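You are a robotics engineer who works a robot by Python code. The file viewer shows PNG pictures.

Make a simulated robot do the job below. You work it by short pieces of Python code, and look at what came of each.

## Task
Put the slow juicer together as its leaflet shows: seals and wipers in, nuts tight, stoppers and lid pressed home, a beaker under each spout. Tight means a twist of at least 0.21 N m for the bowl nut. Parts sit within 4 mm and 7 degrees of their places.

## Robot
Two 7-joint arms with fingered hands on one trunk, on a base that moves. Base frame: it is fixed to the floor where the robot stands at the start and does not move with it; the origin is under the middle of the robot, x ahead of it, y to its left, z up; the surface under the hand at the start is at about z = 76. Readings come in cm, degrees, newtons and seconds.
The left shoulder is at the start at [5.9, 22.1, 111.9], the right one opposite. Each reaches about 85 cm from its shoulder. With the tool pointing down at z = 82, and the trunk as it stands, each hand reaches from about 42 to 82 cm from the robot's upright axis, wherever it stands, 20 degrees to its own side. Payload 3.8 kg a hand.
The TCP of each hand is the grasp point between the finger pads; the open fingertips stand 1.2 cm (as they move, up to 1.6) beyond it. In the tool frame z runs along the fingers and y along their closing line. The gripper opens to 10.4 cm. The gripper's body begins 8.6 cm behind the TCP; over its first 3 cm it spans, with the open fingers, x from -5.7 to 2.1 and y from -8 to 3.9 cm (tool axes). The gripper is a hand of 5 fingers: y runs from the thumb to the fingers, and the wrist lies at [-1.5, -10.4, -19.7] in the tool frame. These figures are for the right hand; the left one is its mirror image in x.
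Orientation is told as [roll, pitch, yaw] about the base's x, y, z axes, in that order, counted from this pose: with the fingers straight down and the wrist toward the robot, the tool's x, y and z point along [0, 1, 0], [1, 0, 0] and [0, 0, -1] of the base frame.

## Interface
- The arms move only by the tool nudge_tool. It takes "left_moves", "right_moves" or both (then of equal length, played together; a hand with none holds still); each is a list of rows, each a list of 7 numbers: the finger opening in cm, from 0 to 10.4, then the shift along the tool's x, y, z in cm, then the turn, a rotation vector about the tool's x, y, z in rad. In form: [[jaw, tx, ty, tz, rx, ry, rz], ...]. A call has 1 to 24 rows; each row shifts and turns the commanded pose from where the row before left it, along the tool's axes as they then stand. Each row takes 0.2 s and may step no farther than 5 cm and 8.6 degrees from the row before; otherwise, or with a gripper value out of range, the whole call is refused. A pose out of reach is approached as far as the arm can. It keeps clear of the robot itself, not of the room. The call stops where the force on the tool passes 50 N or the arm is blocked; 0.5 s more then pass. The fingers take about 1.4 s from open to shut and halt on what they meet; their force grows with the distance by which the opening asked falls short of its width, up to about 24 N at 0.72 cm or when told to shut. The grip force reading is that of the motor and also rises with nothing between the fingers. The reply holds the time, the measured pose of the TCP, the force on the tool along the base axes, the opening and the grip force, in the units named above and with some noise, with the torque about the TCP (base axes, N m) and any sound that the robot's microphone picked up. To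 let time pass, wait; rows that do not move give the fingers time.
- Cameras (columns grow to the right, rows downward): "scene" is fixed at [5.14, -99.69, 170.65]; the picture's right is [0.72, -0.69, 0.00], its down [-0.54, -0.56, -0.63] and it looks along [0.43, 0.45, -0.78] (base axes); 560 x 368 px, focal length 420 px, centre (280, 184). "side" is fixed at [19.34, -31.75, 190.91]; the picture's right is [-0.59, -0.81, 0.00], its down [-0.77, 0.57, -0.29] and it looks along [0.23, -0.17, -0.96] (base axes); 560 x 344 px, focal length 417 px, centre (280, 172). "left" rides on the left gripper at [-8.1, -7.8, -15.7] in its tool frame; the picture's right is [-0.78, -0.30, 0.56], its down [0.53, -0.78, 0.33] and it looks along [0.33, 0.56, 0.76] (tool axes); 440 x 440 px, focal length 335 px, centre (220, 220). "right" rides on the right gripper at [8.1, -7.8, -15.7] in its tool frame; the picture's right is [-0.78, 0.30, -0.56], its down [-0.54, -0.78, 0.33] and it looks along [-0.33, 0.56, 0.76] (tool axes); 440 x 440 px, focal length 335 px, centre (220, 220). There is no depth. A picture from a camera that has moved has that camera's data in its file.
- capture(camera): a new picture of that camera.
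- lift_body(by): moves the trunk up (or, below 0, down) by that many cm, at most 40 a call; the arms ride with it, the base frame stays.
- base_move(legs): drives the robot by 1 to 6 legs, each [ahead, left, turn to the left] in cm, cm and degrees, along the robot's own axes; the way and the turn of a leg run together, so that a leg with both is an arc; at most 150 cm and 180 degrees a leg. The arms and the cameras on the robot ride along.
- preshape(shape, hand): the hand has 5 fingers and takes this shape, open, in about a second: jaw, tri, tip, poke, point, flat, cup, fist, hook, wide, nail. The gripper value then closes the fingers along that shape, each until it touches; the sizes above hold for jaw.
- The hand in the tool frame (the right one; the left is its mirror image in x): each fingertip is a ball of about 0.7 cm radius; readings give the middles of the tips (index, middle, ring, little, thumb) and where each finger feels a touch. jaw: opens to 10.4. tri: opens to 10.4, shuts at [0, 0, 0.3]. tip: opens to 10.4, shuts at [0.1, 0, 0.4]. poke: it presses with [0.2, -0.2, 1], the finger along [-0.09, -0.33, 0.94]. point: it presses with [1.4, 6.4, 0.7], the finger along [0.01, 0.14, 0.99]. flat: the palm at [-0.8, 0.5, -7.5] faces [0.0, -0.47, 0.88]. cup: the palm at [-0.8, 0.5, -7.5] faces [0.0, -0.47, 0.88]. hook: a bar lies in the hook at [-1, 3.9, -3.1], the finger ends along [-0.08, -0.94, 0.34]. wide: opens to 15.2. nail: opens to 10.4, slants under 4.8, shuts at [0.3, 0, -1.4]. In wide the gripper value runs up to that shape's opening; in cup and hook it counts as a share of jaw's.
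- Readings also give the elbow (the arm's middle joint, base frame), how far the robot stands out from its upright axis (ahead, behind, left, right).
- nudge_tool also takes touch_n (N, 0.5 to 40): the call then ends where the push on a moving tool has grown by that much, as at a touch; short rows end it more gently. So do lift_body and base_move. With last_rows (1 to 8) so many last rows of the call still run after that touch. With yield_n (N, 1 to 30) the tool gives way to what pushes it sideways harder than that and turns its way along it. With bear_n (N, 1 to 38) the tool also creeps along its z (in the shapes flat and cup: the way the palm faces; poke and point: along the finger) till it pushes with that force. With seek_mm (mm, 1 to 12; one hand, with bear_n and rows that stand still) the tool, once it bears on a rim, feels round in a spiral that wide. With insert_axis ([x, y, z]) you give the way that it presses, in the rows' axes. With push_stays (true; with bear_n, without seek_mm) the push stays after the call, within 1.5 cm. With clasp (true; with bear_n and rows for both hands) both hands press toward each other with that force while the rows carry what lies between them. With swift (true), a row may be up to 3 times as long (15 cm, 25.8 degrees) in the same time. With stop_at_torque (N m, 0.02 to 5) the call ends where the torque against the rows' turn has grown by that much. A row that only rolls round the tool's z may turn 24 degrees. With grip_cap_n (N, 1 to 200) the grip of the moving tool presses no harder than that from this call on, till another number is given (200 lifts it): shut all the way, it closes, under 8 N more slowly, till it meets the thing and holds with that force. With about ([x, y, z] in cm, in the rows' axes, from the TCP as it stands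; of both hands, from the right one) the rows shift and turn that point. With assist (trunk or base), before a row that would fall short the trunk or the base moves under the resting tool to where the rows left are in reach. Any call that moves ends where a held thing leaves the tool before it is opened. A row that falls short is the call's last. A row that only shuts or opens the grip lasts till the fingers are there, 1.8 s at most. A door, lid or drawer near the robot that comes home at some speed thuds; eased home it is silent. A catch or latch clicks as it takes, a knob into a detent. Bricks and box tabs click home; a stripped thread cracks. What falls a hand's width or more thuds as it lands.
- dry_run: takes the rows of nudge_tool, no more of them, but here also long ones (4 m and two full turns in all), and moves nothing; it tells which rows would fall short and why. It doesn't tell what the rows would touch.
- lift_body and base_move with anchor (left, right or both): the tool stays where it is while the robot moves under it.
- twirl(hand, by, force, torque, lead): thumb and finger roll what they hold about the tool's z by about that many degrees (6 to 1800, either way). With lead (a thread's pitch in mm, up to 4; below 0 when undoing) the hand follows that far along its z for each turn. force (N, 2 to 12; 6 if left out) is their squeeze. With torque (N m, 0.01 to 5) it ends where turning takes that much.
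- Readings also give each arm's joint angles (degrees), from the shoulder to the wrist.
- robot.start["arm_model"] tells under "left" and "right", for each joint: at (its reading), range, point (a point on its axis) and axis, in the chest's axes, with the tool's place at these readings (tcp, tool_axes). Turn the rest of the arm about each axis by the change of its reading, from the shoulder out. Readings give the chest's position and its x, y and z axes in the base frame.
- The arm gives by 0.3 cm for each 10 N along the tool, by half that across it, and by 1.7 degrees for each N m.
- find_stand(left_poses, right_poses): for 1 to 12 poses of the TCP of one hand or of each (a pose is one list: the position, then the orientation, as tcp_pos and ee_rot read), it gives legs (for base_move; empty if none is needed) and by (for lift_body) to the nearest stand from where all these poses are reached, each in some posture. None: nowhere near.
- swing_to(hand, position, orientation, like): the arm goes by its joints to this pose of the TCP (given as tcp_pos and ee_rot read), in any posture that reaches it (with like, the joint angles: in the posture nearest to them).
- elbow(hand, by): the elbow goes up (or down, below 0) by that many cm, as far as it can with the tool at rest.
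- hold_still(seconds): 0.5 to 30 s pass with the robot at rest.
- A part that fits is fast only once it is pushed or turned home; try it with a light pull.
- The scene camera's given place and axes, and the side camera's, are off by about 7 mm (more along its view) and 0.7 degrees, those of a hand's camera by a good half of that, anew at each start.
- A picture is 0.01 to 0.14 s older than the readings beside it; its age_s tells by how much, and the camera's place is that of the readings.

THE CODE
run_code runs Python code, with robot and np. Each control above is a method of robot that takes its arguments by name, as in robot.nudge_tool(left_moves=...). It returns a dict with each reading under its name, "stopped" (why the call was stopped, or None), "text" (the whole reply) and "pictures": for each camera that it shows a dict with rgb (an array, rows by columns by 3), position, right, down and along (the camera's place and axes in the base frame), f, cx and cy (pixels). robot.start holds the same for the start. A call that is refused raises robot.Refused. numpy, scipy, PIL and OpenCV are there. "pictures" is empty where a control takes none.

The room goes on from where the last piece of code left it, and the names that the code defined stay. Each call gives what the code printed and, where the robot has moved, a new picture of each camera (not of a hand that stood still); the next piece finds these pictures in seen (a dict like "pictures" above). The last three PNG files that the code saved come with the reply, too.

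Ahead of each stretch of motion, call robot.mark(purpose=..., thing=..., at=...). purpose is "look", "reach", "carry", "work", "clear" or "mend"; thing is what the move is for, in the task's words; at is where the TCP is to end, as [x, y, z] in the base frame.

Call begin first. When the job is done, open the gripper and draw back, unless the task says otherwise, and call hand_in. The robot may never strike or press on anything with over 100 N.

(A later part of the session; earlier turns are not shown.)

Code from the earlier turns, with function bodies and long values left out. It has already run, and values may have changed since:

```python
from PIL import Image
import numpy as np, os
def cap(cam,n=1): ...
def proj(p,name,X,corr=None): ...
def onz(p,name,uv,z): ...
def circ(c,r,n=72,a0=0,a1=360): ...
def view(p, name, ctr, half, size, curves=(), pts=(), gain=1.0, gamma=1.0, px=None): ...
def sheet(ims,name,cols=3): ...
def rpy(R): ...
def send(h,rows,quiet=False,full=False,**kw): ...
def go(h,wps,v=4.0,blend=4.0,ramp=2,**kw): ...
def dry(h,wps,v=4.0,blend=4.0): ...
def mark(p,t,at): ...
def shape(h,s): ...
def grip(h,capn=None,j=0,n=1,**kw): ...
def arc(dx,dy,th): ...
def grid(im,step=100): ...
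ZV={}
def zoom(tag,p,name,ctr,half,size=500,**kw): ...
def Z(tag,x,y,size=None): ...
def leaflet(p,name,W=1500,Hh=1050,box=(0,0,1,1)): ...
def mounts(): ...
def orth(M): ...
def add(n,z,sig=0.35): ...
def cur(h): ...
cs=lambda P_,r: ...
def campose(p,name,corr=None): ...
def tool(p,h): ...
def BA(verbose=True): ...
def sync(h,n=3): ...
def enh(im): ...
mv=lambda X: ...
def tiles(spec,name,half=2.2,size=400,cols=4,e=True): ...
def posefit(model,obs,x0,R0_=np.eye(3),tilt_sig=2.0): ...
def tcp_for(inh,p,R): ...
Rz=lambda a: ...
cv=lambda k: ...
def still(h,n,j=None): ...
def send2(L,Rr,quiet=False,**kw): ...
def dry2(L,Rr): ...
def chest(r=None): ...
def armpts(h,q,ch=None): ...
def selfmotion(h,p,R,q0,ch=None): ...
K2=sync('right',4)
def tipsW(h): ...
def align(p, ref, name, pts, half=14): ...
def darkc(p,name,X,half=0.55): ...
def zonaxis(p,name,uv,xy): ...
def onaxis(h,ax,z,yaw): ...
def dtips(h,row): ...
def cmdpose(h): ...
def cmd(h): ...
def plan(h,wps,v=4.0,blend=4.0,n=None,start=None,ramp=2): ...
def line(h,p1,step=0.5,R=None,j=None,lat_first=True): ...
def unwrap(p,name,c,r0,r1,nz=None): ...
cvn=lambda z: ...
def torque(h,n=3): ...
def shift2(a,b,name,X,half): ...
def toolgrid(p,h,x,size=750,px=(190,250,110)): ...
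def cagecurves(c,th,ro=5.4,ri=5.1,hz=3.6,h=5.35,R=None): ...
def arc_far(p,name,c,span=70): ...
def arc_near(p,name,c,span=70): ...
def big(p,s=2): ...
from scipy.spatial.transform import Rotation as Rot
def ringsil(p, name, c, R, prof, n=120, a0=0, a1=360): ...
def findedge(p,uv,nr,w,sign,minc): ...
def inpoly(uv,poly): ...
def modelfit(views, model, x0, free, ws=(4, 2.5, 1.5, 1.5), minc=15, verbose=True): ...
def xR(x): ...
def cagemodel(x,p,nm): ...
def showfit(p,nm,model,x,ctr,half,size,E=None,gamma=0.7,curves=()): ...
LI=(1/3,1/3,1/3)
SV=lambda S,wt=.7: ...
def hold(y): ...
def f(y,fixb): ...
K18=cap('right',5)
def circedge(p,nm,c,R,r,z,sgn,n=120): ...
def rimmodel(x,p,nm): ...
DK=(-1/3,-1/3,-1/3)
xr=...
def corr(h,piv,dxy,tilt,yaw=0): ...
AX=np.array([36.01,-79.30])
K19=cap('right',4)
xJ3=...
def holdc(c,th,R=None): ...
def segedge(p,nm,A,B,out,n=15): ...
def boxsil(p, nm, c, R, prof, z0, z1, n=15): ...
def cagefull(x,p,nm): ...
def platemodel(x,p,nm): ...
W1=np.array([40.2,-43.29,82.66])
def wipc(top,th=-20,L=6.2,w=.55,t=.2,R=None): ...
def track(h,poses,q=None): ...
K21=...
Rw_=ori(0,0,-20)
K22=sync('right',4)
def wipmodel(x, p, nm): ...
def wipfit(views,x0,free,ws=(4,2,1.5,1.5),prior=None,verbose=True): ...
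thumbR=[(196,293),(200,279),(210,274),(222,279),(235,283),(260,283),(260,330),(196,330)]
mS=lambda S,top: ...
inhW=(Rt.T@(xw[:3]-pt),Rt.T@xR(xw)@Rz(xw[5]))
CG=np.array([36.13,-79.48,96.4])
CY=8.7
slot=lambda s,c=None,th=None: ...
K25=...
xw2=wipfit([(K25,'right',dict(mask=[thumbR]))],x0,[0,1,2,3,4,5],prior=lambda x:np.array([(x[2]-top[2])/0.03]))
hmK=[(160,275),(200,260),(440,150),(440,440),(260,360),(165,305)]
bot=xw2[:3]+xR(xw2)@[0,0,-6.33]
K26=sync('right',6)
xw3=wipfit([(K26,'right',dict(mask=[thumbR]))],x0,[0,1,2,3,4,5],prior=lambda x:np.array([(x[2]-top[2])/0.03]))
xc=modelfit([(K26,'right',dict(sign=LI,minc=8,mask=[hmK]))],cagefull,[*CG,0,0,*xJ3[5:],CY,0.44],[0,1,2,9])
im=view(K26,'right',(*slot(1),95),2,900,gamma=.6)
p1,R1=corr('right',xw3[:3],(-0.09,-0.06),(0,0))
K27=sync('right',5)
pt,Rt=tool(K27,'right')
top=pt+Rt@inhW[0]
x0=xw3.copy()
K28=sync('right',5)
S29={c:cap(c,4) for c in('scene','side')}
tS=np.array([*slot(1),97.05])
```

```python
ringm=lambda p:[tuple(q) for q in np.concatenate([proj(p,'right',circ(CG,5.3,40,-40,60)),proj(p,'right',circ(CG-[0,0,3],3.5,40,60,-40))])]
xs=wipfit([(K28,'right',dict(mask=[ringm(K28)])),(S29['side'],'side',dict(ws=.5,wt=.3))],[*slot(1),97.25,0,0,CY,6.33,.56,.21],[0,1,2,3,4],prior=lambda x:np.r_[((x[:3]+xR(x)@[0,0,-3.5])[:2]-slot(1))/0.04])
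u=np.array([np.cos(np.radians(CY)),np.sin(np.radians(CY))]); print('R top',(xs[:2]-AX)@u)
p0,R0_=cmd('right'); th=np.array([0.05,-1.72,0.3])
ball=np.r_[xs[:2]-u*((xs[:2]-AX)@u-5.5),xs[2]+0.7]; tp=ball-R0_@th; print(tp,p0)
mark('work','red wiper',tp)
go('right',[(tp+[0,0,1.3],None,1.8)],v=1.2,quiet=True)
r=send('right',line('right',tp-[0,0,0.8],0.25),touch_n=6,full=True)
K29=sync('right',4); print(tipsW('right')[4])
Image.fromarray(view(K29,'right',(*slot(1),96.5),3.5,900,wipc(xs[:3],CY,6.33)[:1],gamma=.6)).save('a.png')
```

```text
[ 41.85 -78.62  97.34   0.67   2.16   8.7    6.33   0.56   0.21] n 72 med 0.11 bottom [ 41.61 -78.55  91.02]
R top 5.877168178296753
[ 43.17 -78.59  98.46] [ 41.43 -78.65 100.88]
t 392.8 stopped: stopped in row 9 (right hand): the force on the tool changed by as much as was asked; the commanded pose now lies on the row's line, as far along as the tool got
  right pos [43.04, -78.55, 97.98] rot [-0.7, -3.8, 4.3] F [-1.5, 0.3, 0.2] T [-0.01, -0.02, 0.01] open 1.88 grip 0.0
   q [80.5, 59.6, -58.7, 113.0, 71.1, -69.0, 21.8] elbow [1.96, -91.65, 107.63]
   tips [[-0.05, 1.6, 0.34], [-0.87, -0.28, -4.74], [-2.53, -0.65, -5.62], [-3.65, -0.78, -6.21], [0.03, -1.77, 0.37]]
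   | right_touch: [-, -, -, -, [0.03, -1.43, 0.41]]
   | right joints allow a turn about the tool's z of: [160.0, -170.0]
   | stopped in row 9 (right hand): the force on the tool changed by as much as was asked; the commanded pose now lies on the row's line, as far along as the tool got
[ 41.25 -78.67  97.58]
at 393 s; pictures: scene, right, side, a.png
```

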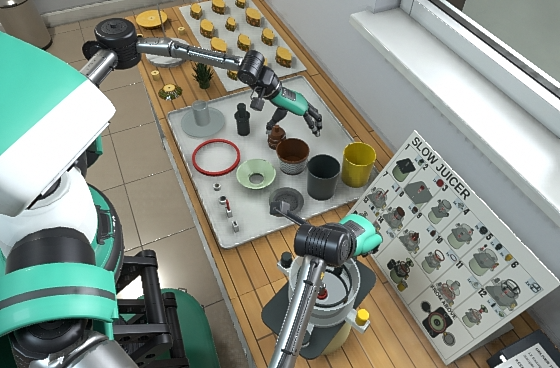

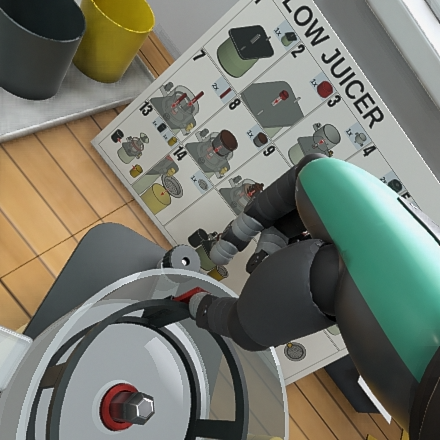

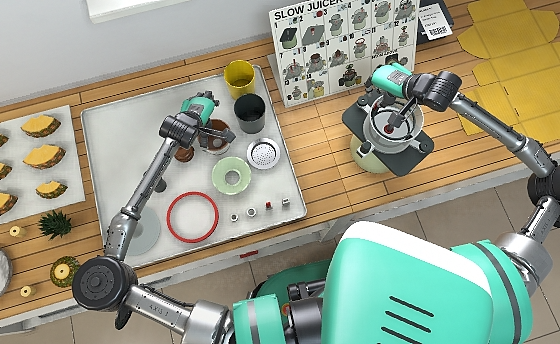

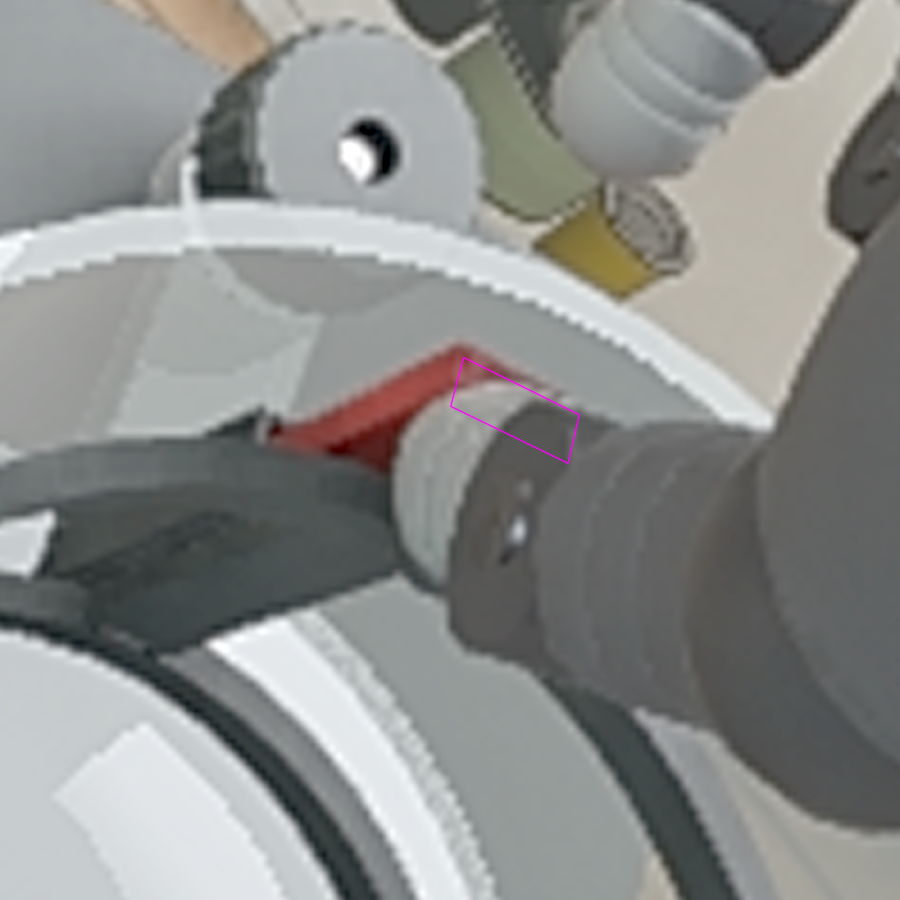

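```python
sheet([enh(view(K18,'right',None,None,700,px=(92,15,30),gamma=.5)),enh(view(K19,'right',None,None,700,px=(85,40,45),gamma=.5))],'b.png',2)
x1=wipfit([(K21,'right',dict(mask=[[tuple(q) for q in proj(K21,'right',W1-[0,0,3.4])+np.array([(-40,-30),(-6,-12),(12,14),(-20,40)])]])),(K22,'right',dict(mask=[[tuple(q) for q in proj(K22,'right',W1-[0,0,3.4])+np.array([(-40,-30),(-8,-14),(14,16),(-20,40)])]])),(K2,'right',dict(mask=[[tuple(q) for q in proj(K2,'right',W1-[0,0,3.4])+np.array([(-40,-30),(-10,-14),(12,16),(-20,40)])]]))],[*W1,0,0,-20,6.33,.56,.21],[0,1,2,3,4,5],prior=lambda x:np.r_[(x[2]-82.75)/.03])
W1=x1[:3].copy()
mark('reach','red wiper',W1)
wps=[((42.8,-78.5,102),None,2.0),((42,-66,103),-8,2.4),((40.3,-46,93),-20,2.4),((W1[0],W1[1]-.05,89),-20,2.4),((W1[0],W1[1]-.05,85.2),-20,2.2)]
d=dry('right',wps,v=3.6)
if 'every row' in d['text']:
    r=go('right',wps,v=3.6,blend=2.5,full=True)
    K30=sync('right',5)
    Image.fromarray(view(K30,'right',W1-[0,0,1],4,800,wipc(W1),pts=tipsW('right'))).save('a.png')
```

```text
[ 40.14 -43.32  82.77   0.09   0.14 -19.88   6.33   0.56   0.21] n 245 med 0.12 bottom [ 40.13 -43.31  76.44]
16 rows: every row is in reach
t 396.4 stopped: None
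  right pos [40.15, -43.3, 85.13] rot [0.0, 0.0, -20.2] F [0.4, 0.7, 0.5] T [0.01, 0.01, 0.0] open 2.27 grip 0.1
   q [89.8, 2.2, -95.0, 110.3, 42.5, -97.5, 102.5] elbow [24.03, -73.3, 106.25]
   tips [[-0.02, 1.81, 0.36], [-0.87, -0.28, -4.74], [-2.53, -0.65, -5.62], [-3.65, -0.78, -6.21], [0.02, -2.07, 0.3]]
   | right joints allow a turn about the tool's z of: [80.0, -220.0]
at 396 s; pictures: scene, right, side, b.png, a.png
```

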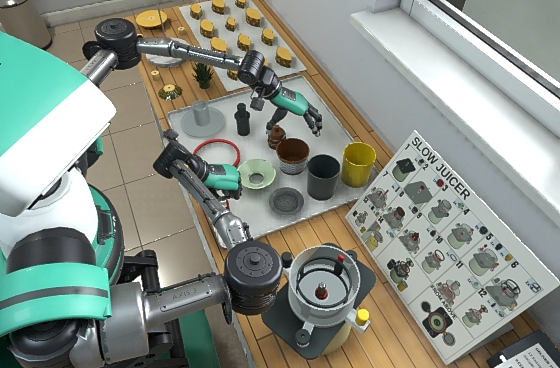

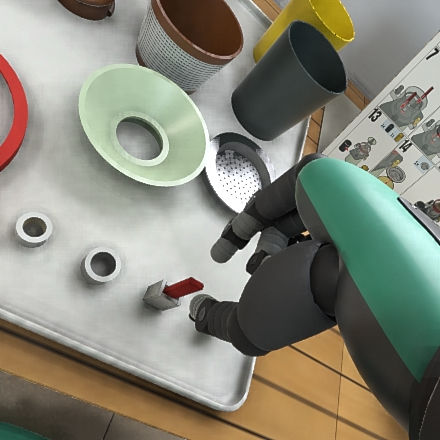

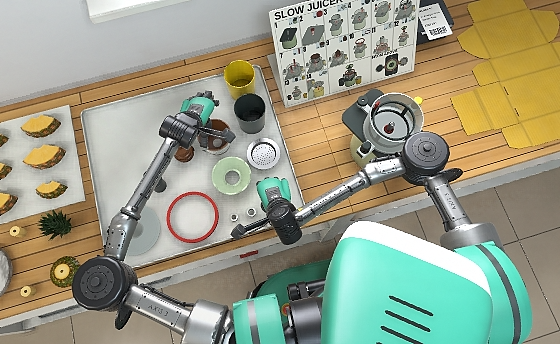

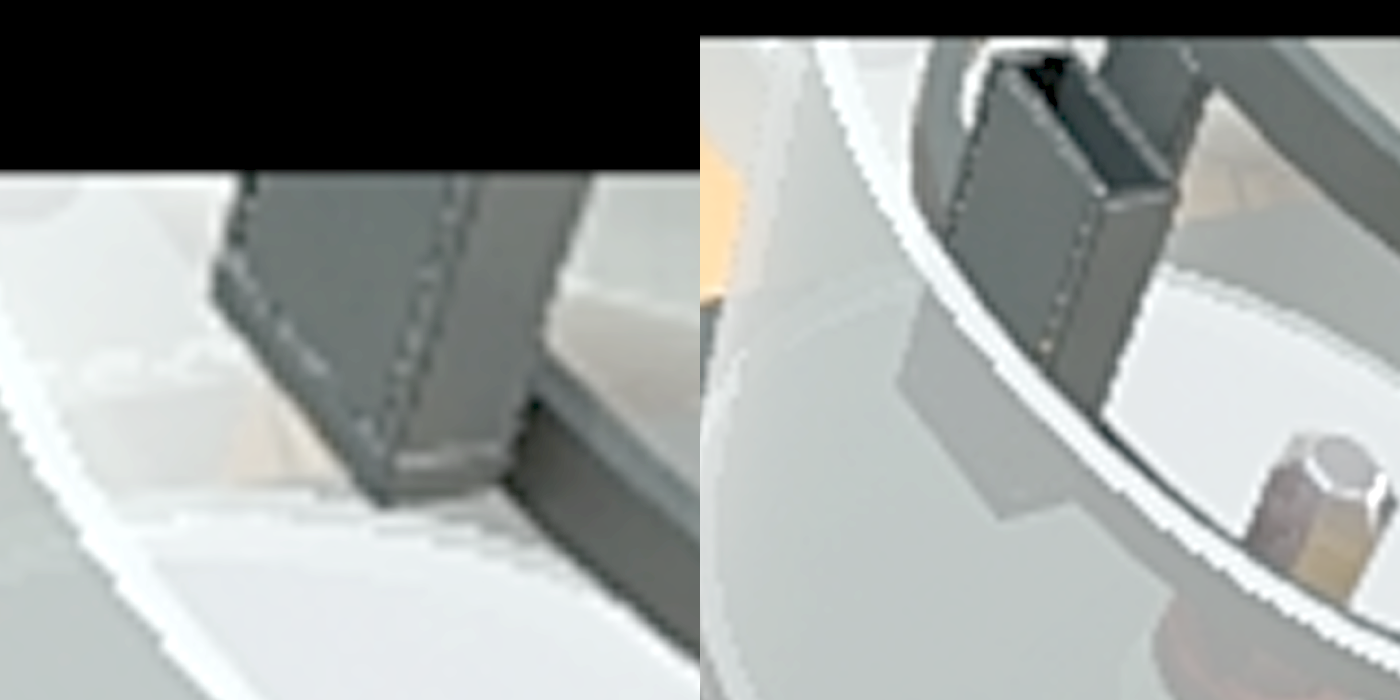

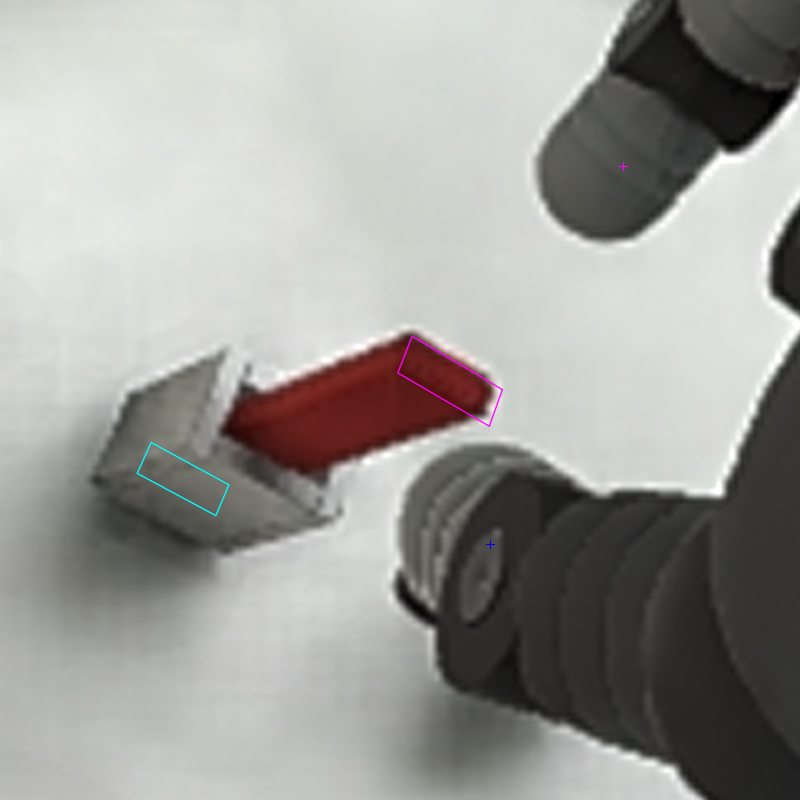

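```python
x1=wipfit([(K30,'right',dict(mask=[[tuple(q) for q in proj(K30,'right',W1-[0,0,3.4])+np.array([(-40,-30),(-6,-14),(12,16),(-20,40)])]]))],x1,[0,1])
pc,Rc_=cmd('right'); pm=tool(K30,'right')[0]; print(pc,pm)
tp=np.r_[x1[:2]-(Rw_@np.array([0.09,-0.07,0]))[:2]+(pc-pm)[:2],82.45]; print(tp)
rows=line('right',tp,0.9,R=Rw_,j=1.4)
r=send('right',rows,touch_n=4)
r=send('right',[[0,0,0,0,0,0,0]],grip_cap_n=10,full=True)
K31=sync('right',3)
mark('carry','red wiper',(30.5,-80.3,99.6))
r=send('right',[[0,0,0,-d,0,0,0] for d in(0.4,0.8,1.2,1.2,0.8)],touch_n=6,full=True)
K32=sync('right',5)
dz=tool(K32,'right')[0][2]-tool(K31,'right')[0][2]; top=x1[:3]+[0,0,dz]; x0=x1.copy(); x0[:3]=top
xw=wipfit([(K32,'right',dict(mask=[thumbR]))],x0,[0,1,2,3,4,5],prior=lambda x:np.array([(x[2]-top[2])/0.03,(x[5]+18)/2]))
pt,Rt=tool(K32,'right'); inhW=(Rt.T@(xw[:3]-pt),Rt.T@xR(xw)@Rz(xw[5])); print(inhW[0],Rt.T@(xw[:3]+xR(xw)@[0,0,-xw[6]]-pt))
S30={c:cap(c,5) for c in('scene','side')}
xc=modelfit(SV(S30,1),cagefull,[*CG,0,0,*xJ3[5:],CY,0.44],[0,1,9])
sheet([showfit(K32,'right',wipmodel,xw,top-[0,0,2],3,700),showfit(S30['scene'],'scene',cagefull,xc,CG,9,700)],'a.png',2)
```

```text
[ 40.21 -43.26  82.77   0.09   0.14 -19.88   6.33   0.56   0.21] n 65 med 0.38 bottom [ 40.2  -43.25  76.44]
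[ 40.19 -43.35  85.2 ] [ 40.2  -43.29  85.17]
[ 40.24 -43.43  82.45]
t 398.1 stopped: None
  right pos [40.27, -43.36, 82.6] rot [0.0, 0.1, -20.0] F [0.5, 0.4, 0.0] T [0.01, 0.02, -0.03] open 1.35 grip 0.2
   q [87.5, 2.4, -97.9, 109.2, 39.4, -95.3, 103.2] elbow [23.34, -72.99, 105.02]
   | right joints allow a turn about the tool's z of: [80.0, -220.0]
t 399.4 stopped: None
  right pos [40.25, -43.38, 82.59] rot [0.0, 0.0, -20.1] F [0.3, 0.2, 0.6] T [-0.03, -0.02, -0.01] open 0.07 grip 9.6
   q [87.5, 2.4, -97.9, 109.2, 39.4, -95.3, 103.3] elbow [23.34, -72.99, 105.02]
   tips [[0.29, 0.67, 0.38], [-0.92, -0.35, -5.2], [-2.55, -0.72, -5.91], [-3.51, -0.85, -6.51], [-0.01, -0.81, 0.3]]
   | left_mean force: [-0.15, 0.23, -0.05]
   | right_mean force: [0.07, -0.21, 0.21]
   | right_touch: [[0.1, 0.31, 0.38], -, -, -, [0.12, -0.22, 0.31]]
   | right joints allow a turn about the tool's z of: [80.0, -220.0]
t 401.6 stopped: None
  right pos [40.25, -43.32, 86.74] rot [0.0, 0.0, -20.1] F [-0.3, 0.9, 0.4] T [0.01, -0.01, 0.0] open 0.02 grip 9.9
   q [90.6, 2.5, -93.0, 111.1, 43.9, -98.8, 101.6] elbow [23.87, -73.57, 106.92]
   tips [[0.11, 0.63, 0.48], [-0.92, -0.19, -5.8], [-2.48, -0.39, -6.6], [-3.67, -0.56, -7.16], [-0.01, -0.7, 0.3]]
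   | right_touch: [[0.17, 0.31, 0.37], -, -, -, [-0.04, -0.14, 0.35]]
   | right joints allow a turn about the tool's z of: [80.0, -230.0]
[ 40.36 -43.43  86.99   0.64   1.78 -11.56   6.33   0.56   0.21] n 95 med 0.13 bottom [ 40.16 -43.36  80.67]
[ 0.03  0.17 -0.2 ] [ 0.03 -0.04  6.12]
[ 36.14 -79.32  96.4    0.     0.     5.22   4.88   0.76   5.72   7.86   0.44] n 1051 med 0.13
at 402 s; pictures: scene, right, side, a.png
```

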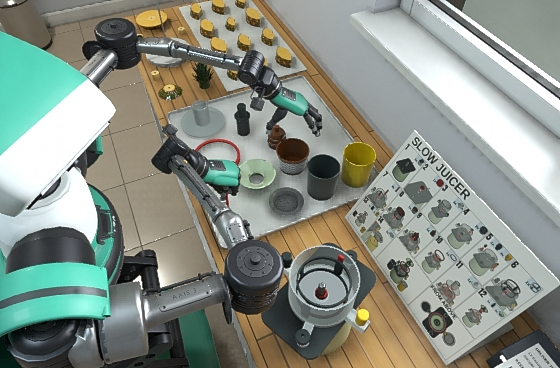

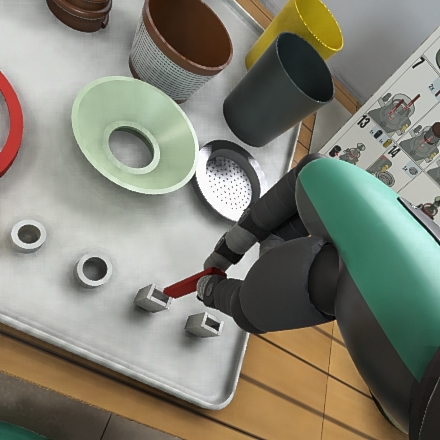

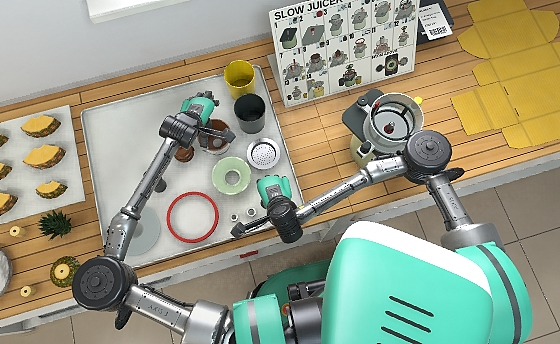

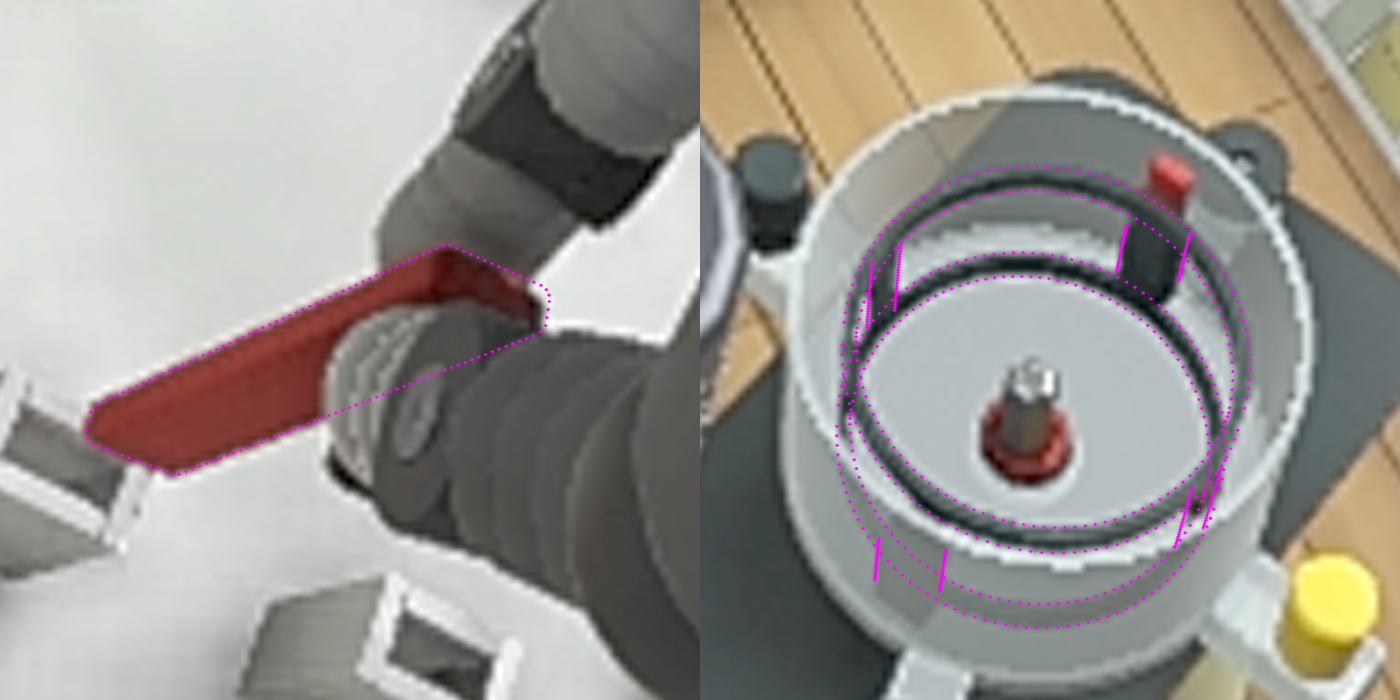

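```python
CG=np.r_[xc[:2],96.42]; CY=xc[9]
inhW=(inhW[0],inhW[1]@Rz(-3))
pA,RA=tcp_for(inhW,(*slot(-1),97.0+6.33),Rz(CY)); print(pA,rpy(RA))
wps=[((39.5,-48,96),-17,0),((35,-64,106),-5,0),(pA+[0,0,4.5],RA,0),(pA,RA,0)]
d=dry('right',wps,v=3.3)
if 'every row' in d['text']:
    r=go('right',wps,v=3.3,blend=2.5,full=True)
    K33=sync('right',6); S31={c:cap(c,4) for c in('scene','side')}
    pt,Rt=tool(K33,'right'); top=pt+Rt@inhW[0]; x0=xw.copy(); x0[:3]=top; x0[3:5]=0; x0[5]=CY
    xw2=wipfit([(K33,'right',dict(mask=[thumbR]))],x0,[0,1,2,3,4,5],prior=lambda x:np.array([(x[2]-top[2])/0.03,(x[5]-CY)/2]))
    xc=modelfit([(K33,'right',dict(sign=LI,minc=6,mask=[hmK]))],cagefull,[*CG,0,0,*xJ3[5:],CY,0.44],[0,1,9]); print('slot',slot(-1,xc,xc[9]))
    sheet([view(K33,'right',(*slot(-1),96),4,800,holdc(xc[:3],xc[9])[1:2]+wipc(xw2[:3],R=xR(xw2)@Rz(xw2[5]),L=6.33),gamma=.7),showfit(K33,'right',cagefull,xc,(*slot(-0.3),95),8,800),enh(view(K33,'right',(*slot(-1),95),2.5,800)),view(S31['side'],'side',(*AX,98),9,800,holdc(CG,CY)[:2]+wipc(top,R=Rt@inhW[1],L=6.33))],'a.png',2)
```

```text
[ 30.4  -80.13 103.12] [-0.   -1.87  2.37]
18 rows: every row is in reach
t 405.5 stopped: None
  right pos [30.36, -80.29, 103.13] rot [-0.2, -1.6, 2.6] F [-0.8, 0.8, -0.5] T [0.04, -0.02, -0.02] open 0.02 grip 10.2
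   q [87.8, 85.0, -56.9, 130.7, 89.7, -70.4, 20.8] elbow [-10.59, -91.62, 112.49]
   tips [[0.11, 0.63, 0.48], [-0.92, -0.19, -5.8], [-2.48, -0.39, -6.6], [-3.67, -0.56, -7.16], [-0.01, -0.7, 0.3]]
   | right_touch: [[0.12, 0.3, 0.39], -, -, -, [0.03, -0.22, 0.28]]
   | right joints allow a turn about the tool's z of: [160.0, -190.0]
[ 30.46 -80.16 103.4   -1.14  -0.85   4.02   6.33   0.56   0.21] n 106 med 0.13 bottom [ 30.55 -80.28  97.07]
[ 36.22 -79.38  96.42   0.     0.     5.22   4.88   0.76   5.72   7.92   0.44] n 377 med 0.25
slot [ 30.63 -80.16]
at 406 s; pictures: scene, right, side, a.png
```

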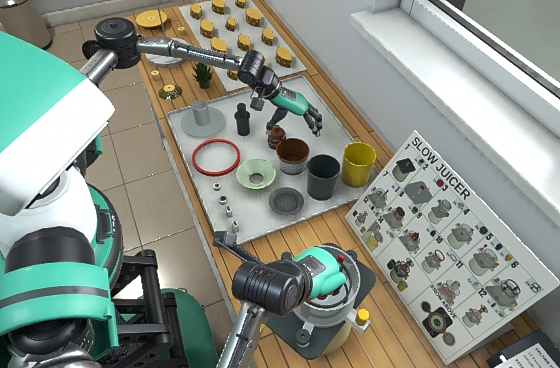

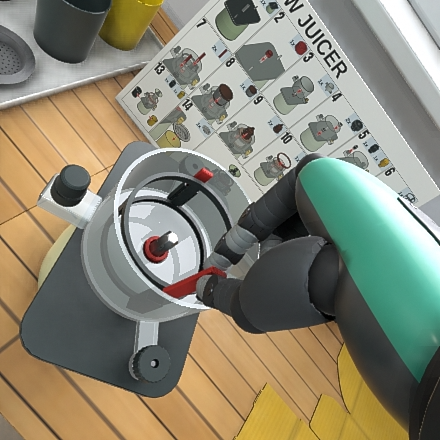

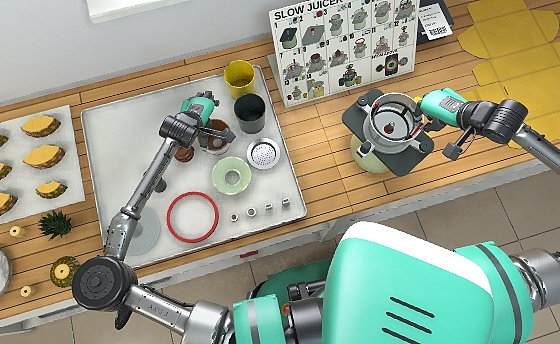

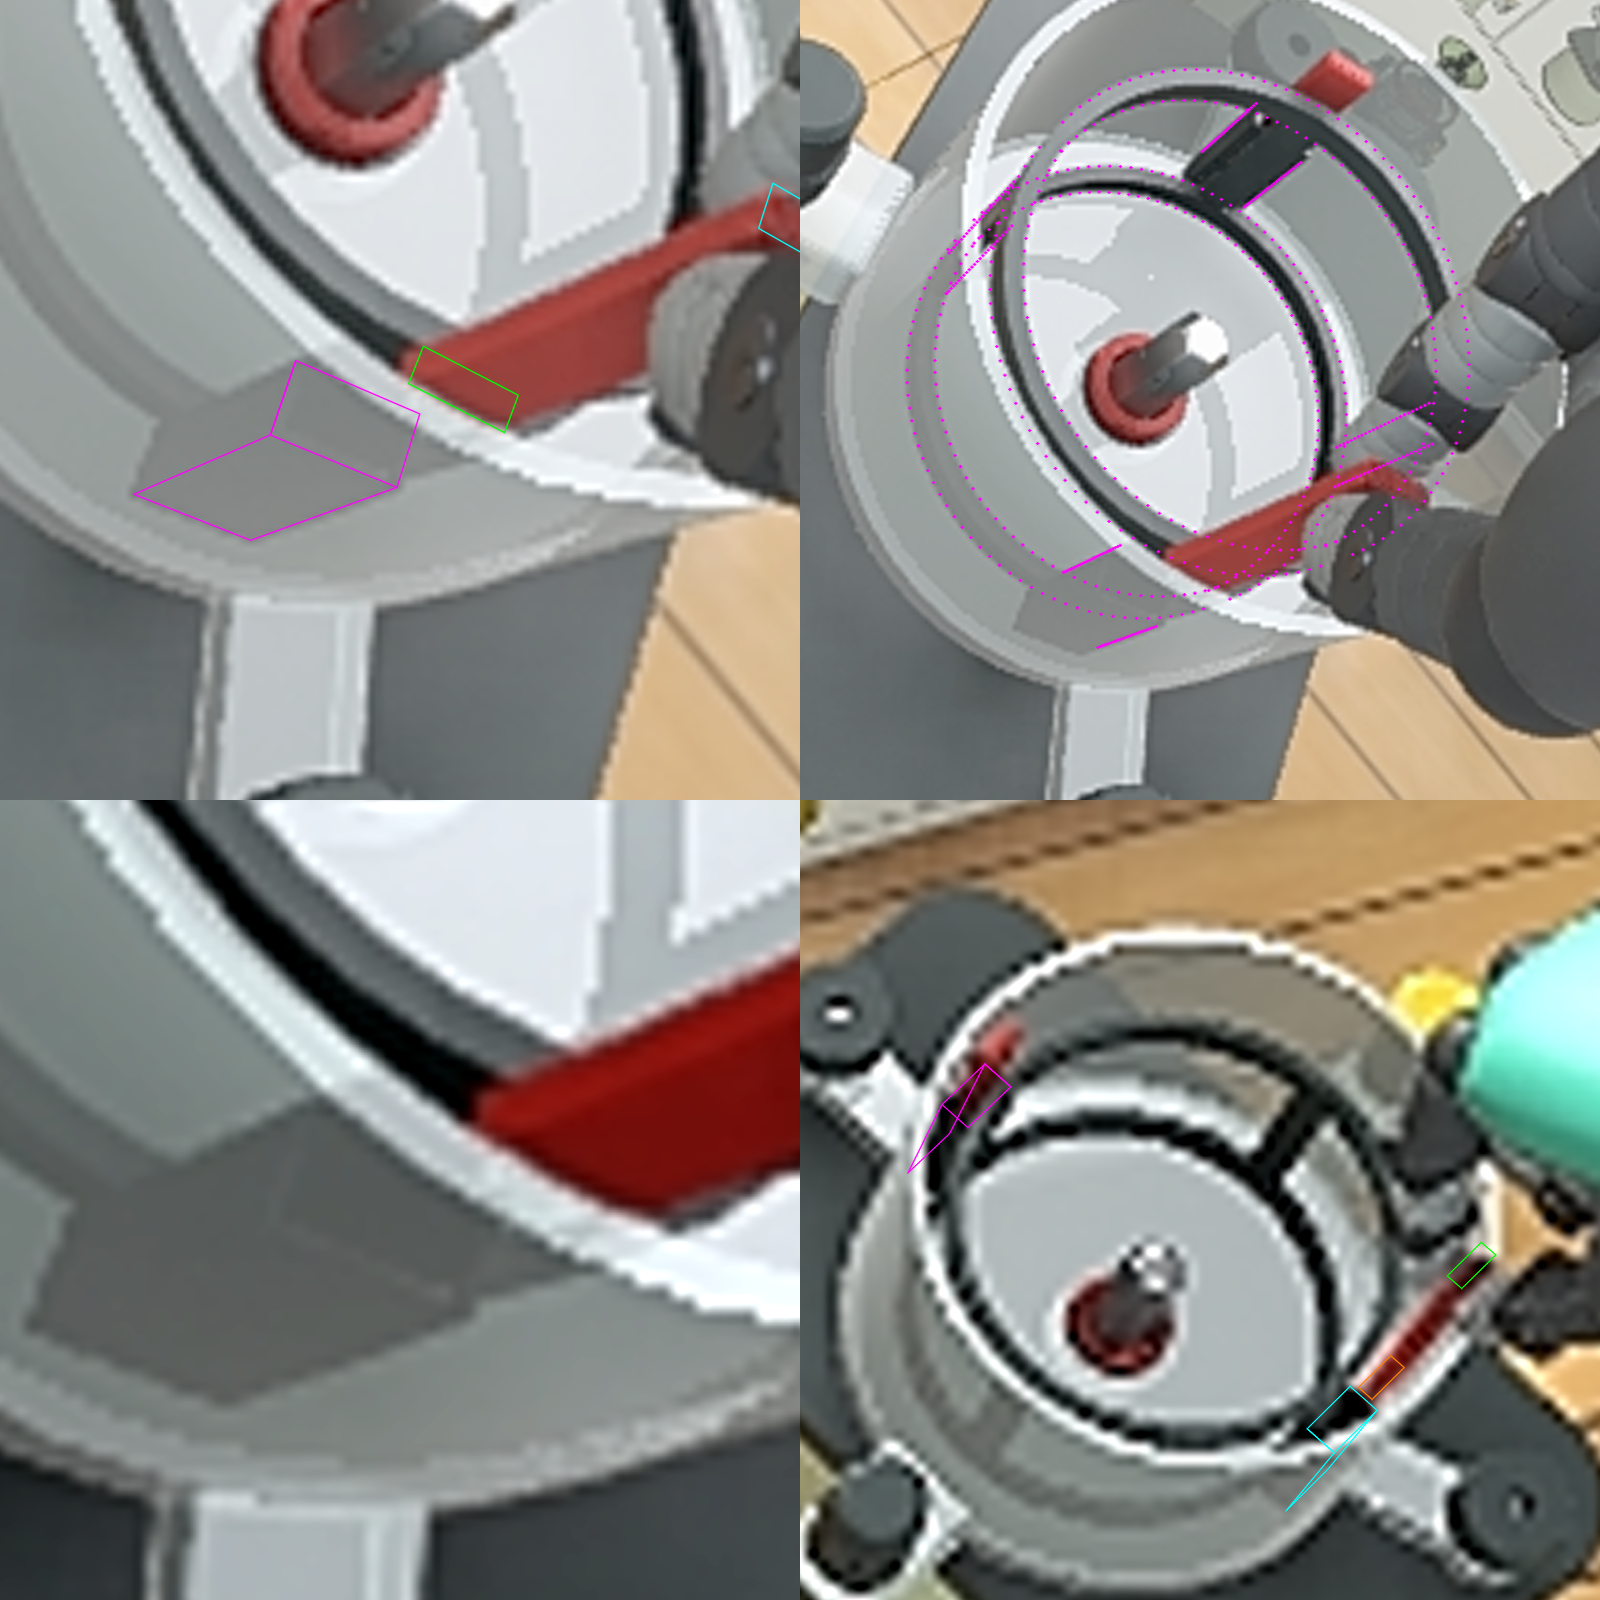

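```python
rimm=[(150,280),(165,288),(178,296),(185,305),(150,310)]
Rw0=Rt@inhW[1]@Rz(3); rv=Rot.from_matrix(Rw0).as_rotvec(); yw=rpy(Rw0); print(yw)
x0=xw.copy(); x0[:3]=top; x0[5]=yw[2]; x0[3:5]=np.degrees(Rot.from_matrix(Rw0@Rz(-yw[2])).as_rotvec())[:2]
print('pred bottom',x0[:3]+xR(x0)@[0,0,-6.33])
xw2=wipfit([(K33,'right',dict(mask=[thumbR,rimm]))],x0,[0,1,3,4],prior=lambda x:np.r_[(x[:2]-x0[:2])/.03,(x[3:5]-x0[3:5])/.3])
bot=xw2[:3]+xR(xw2)@[0,0,-6.33]; tgt=slot(-1,xc,xc[9])
p1,R1=corr('right',bot,tgt-bot[:2],(0,0)); p1[2]-=bot[2]-94.95; print(p1-cmd('right')[0])
r=send('right',line('right',p1,0.45),touch_n=2,full=True)
K34=sync('right',8)
pt,Rt=tool(K34,'right'); top=pt+Rt@inhW[0]; bot=pt+Rt@(tool(K33,'right')[1].T@(bot-tool(K33,'right')[0]))
xc=modelfit([(K34,'right',dict(sign=LI,minc=6,mask=[hmK]))],cagefull,xc,[0,1,9]); print('slot',slot(-1,xc,xc[9]),'foot',bot)
sheet([enh(view(K34,'right',(*slot(-1),95),2.5,800)),view(K34,'right',(*slot(-1),95),2.5,800,holdc(xc[:3],xc[9])[1:2]+wipc(top,R=Rt@inhW[1],L=6.33),gamma=.7)],'a.png',2)
```

```text
[-179.72    0.23  100.76]
pred bottom [ 30.52 -80.24  97.07]
[ 30.52 -80.2  103.4   -0.4   -0.05 100.76   6.33   0.56   0.21] n 71 med 0.25 bottom [ 30.52 -80.24  97.07]
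[ 0.11  0.08 -2.12]
t 406.9 stopped: None
  right pos [30.56, -80.07, 101.04] rot [0.1, -1.9, 2.4] F [0.3, 0.3, -0.4] T [-0.03, 0.03, -0.02] open 0.02 grip 9.9
   q [85.3, 86.4, -58.4, 132.0, 87.5, -66.5, 21.1] elbow [-11.1, -91.36, 112.32]
   tips [[0.11, 0.63, 0.48], [-0.92, -0.19, -5.8], [-2.48, -0.39, -6.6], [-3.67, -0.56, -7.16], [-0.01, -0.7, 0.3]]
   | right_touch: [[0.14, 0.3, 0.41], -, -, -, [0.08, -0.19, 0.27]]
   | right joints allow a turn about the tool's z of: [160.0, -190.0]
[ 36.15 -79.41  96.42   0.     0.     5.22   4.88   0.76   5.72   7.94   0.44] n 368 med 0.25
slot [ 30.57 -80.19] foot [ 30.72 -80.17  94.96]
at 407 s; pictures: scene, right, side, a.png
```

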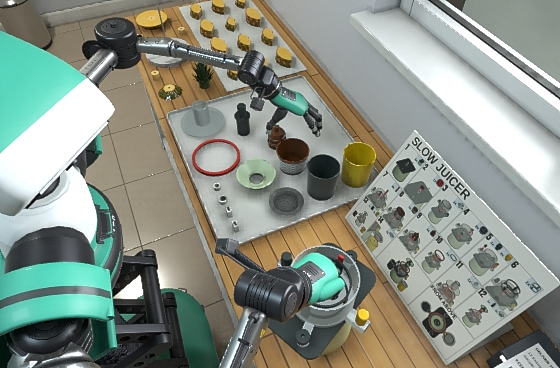

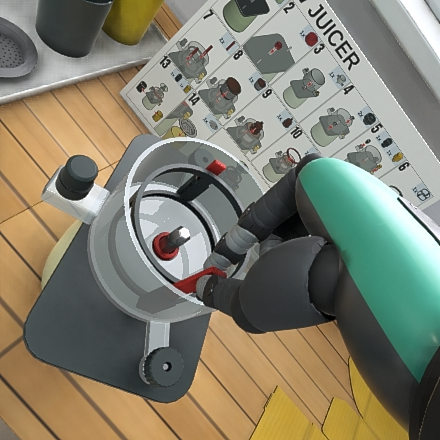

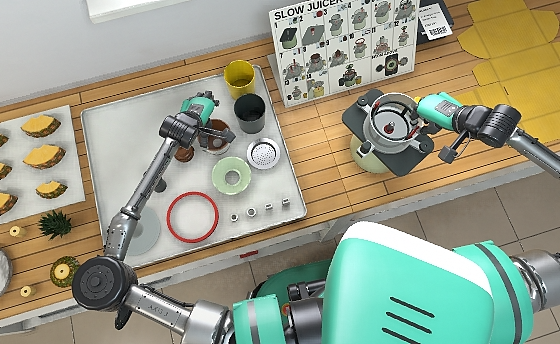

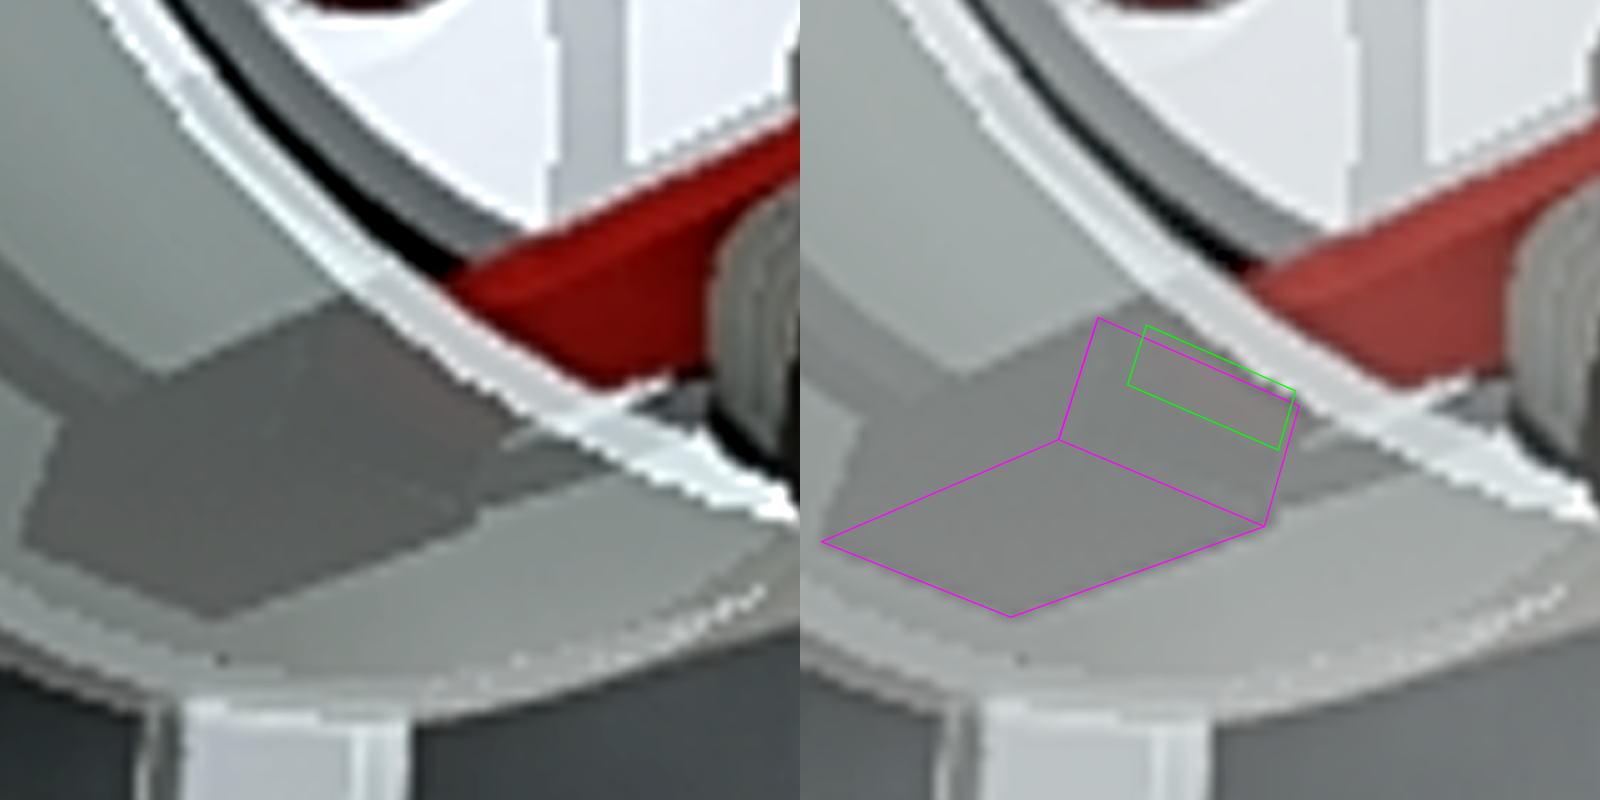

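```python
p1,R1=corr('right',bot,(-0.12,-0.02),(0,0)); p1[2]=99.65
rows=line('right',p1,0.25); 
r=send('right',rows,touch_n=2,full=True)
K35=sync('right',8)
pt,Rt=tool(K35,'right'); top=pt+Rt@inhW[0]
xc=modelfit([(K35,'right',dict(sign=LI,minc=6,mask=[hmK]))],cagefull,xc,[0,1,9]); print('slot',slot(-1,xc,xc[9]))
xrK=modelfit([(K35,'right',dict(sign=DK,minc=8,mask=[hmK]))],rimmodel,xr,[0,1],ws=(3,2,1.5))
S32=cap('side',5)
sheet([enh(view(K35,'right',(*slot(-1),96),3,800)),view(S32,'side',(*slot(-1),96),4,800,holdc(CG,CY)[1:2]+wipc(top,R=Rt@inhW[1],L=6.33))],'a.png',2)
```

```text
t 408.6 stopped: None
  right pos [30.51, -80.02, 99.69] rot [0.1, -1.9, 2.4] F [6.1, 1.1, -1.5] T [0.31, -0.67, -0.09] open 0.02 grip 9.6
   q [83.6, 87.3, -59.5, 133.1, 85.8, -64.2, 21.5] elbow [-11.53, -91.2, 112.46]
   tips [[0.13, 0.4, 0.19], [-0.92, -0.19, -5.8], [-2.48, -0.39, -6.6], [-3.6, -0.47, -7.13], [0.02, -0.38, 0.26]]
   | right joints allow a turn about the tool's z of: [150.0, -190.0]
[ 36.13 -79.33  96.42   0.     0.     5.22   4.88   0.76   5.72   7.44   0.44] n 318 med 0.24
slot [ 30.54 -80.06]
[ 35.99 -79.4   98.37   0.     0.     6.61   6.28] n 126 med 0.24
at 409 s; pictures: scene, right, side, a.png
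```

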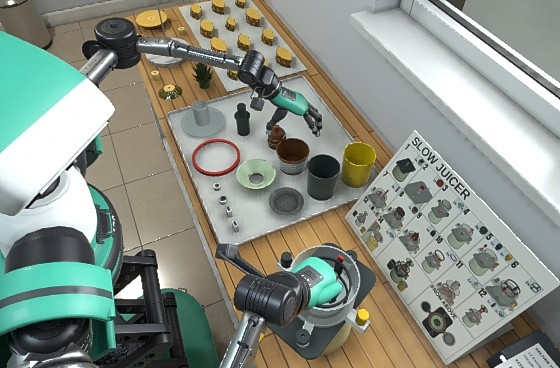

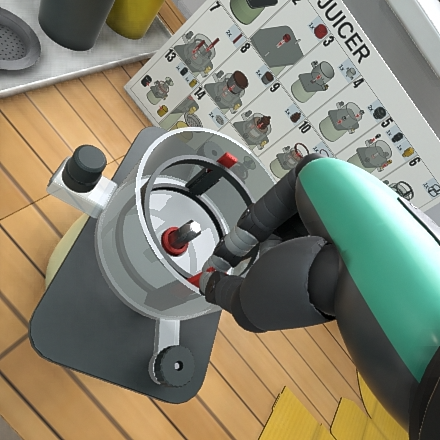

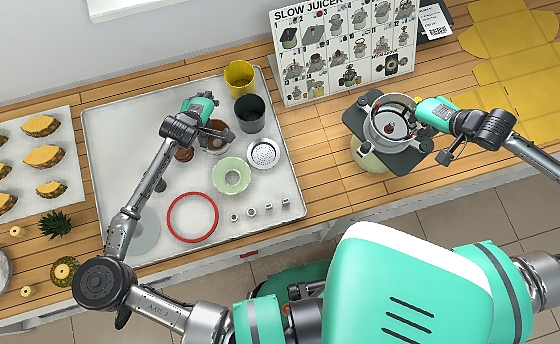

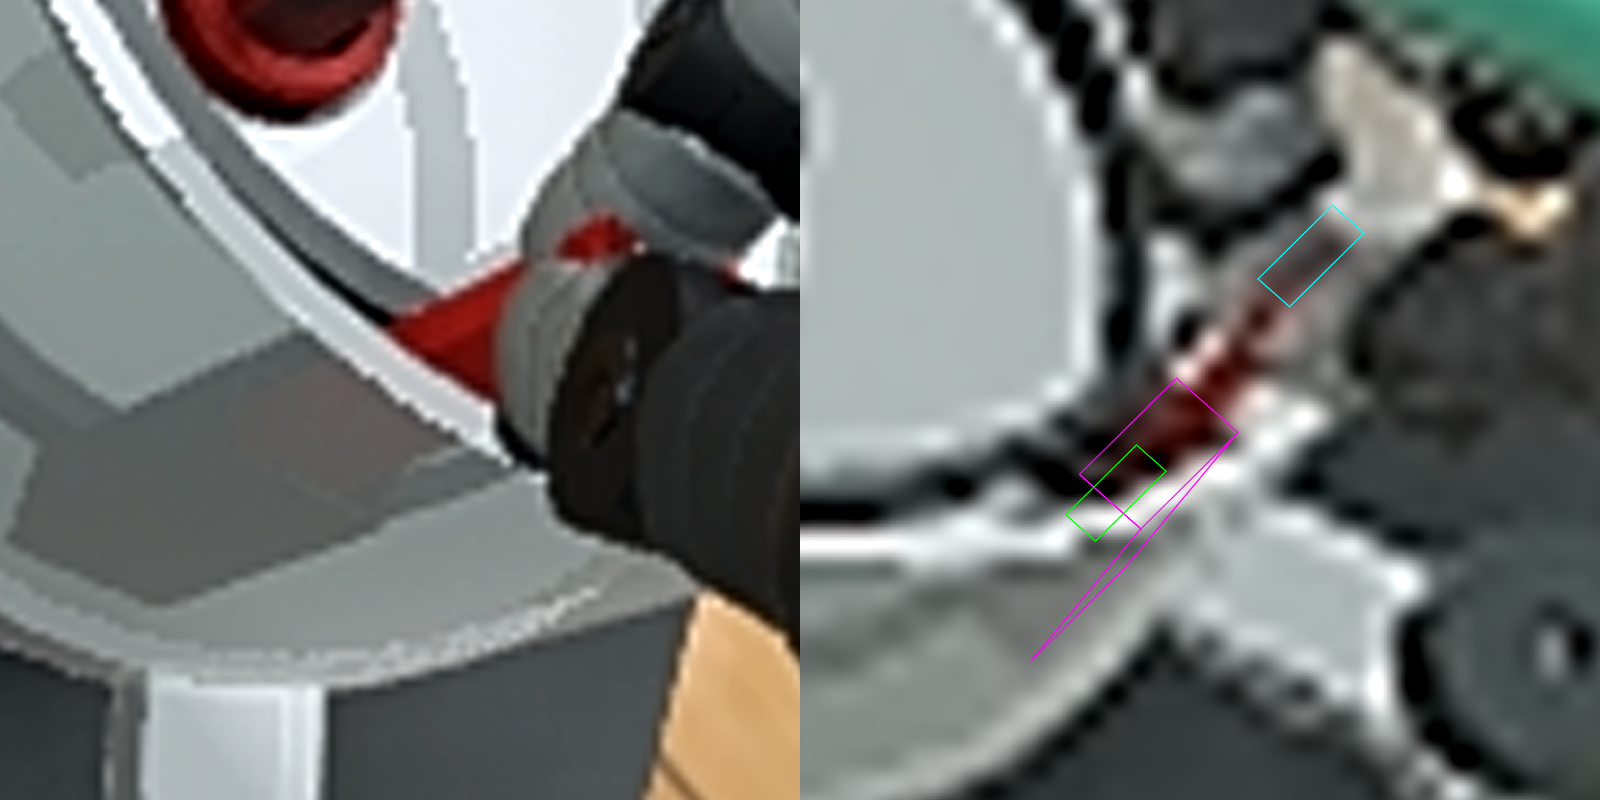

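```python
mark('clear','red wiper',(30.5,-80,102))
r=send('right',[[1.6,0,0,0,0,0,0],[1.8,0,0,-0.4,0,0,0],[2.0,0,0,-1.4,0,0,0]],full=True)
K36=sync('right',6); S33={c:cap(c,4) for c in('scene','side')}
xc=modelfit([(K36,'right',dict(sign=LI,minc=6,mask=[hmK]))]+SV(S33),cagefull,xc,[0,1,2,3,4,9])
CG=xc[:3].copy(); CY=xc[9]
cv_=wipc(np.r_[slot(1),97.33],CY)[:1]+wipc(np.r_[slot(-1),97.33],CY)[:1]
sheet([view(K36,'right',(*AX,96),8,900,cv_,gamma=.8),view(S33['side'],'side',(*AX,97),9,900,cv_)],'a.png',2)
```

```text
t 410.3 stopped: None
  right pos [30.36, -79.96, 101.47] rot [0.0, -2.0, 2.4] F [-0.5, 0.1, -0.8] T [0.0, 0.0, -0.02] open 1.85 grip 0.0
   q [85.2, 86.5, -57.5, 132.3, 88.0, -67.0, 21.3] elbow [-11.21, -91.64, 112.28]
   tips [[-0.08, 1.7, 0.42], [-0.88, -0.37, -4.72], [-2.4, -0.63, -5.47], [-3.53, -0.92, -6.18], [0.06, -1.79, 0.31]]
   | right joints allow a turn about the tool's z of: [160.0, -190.0]
[ 36.08 -79.37  96.49   0.1    0.02   5.22   4.88   0.76   5.72   8.63   0.44] n 1202 med 0.17
at 410 s; pictures: scene, right, side, a.png
```

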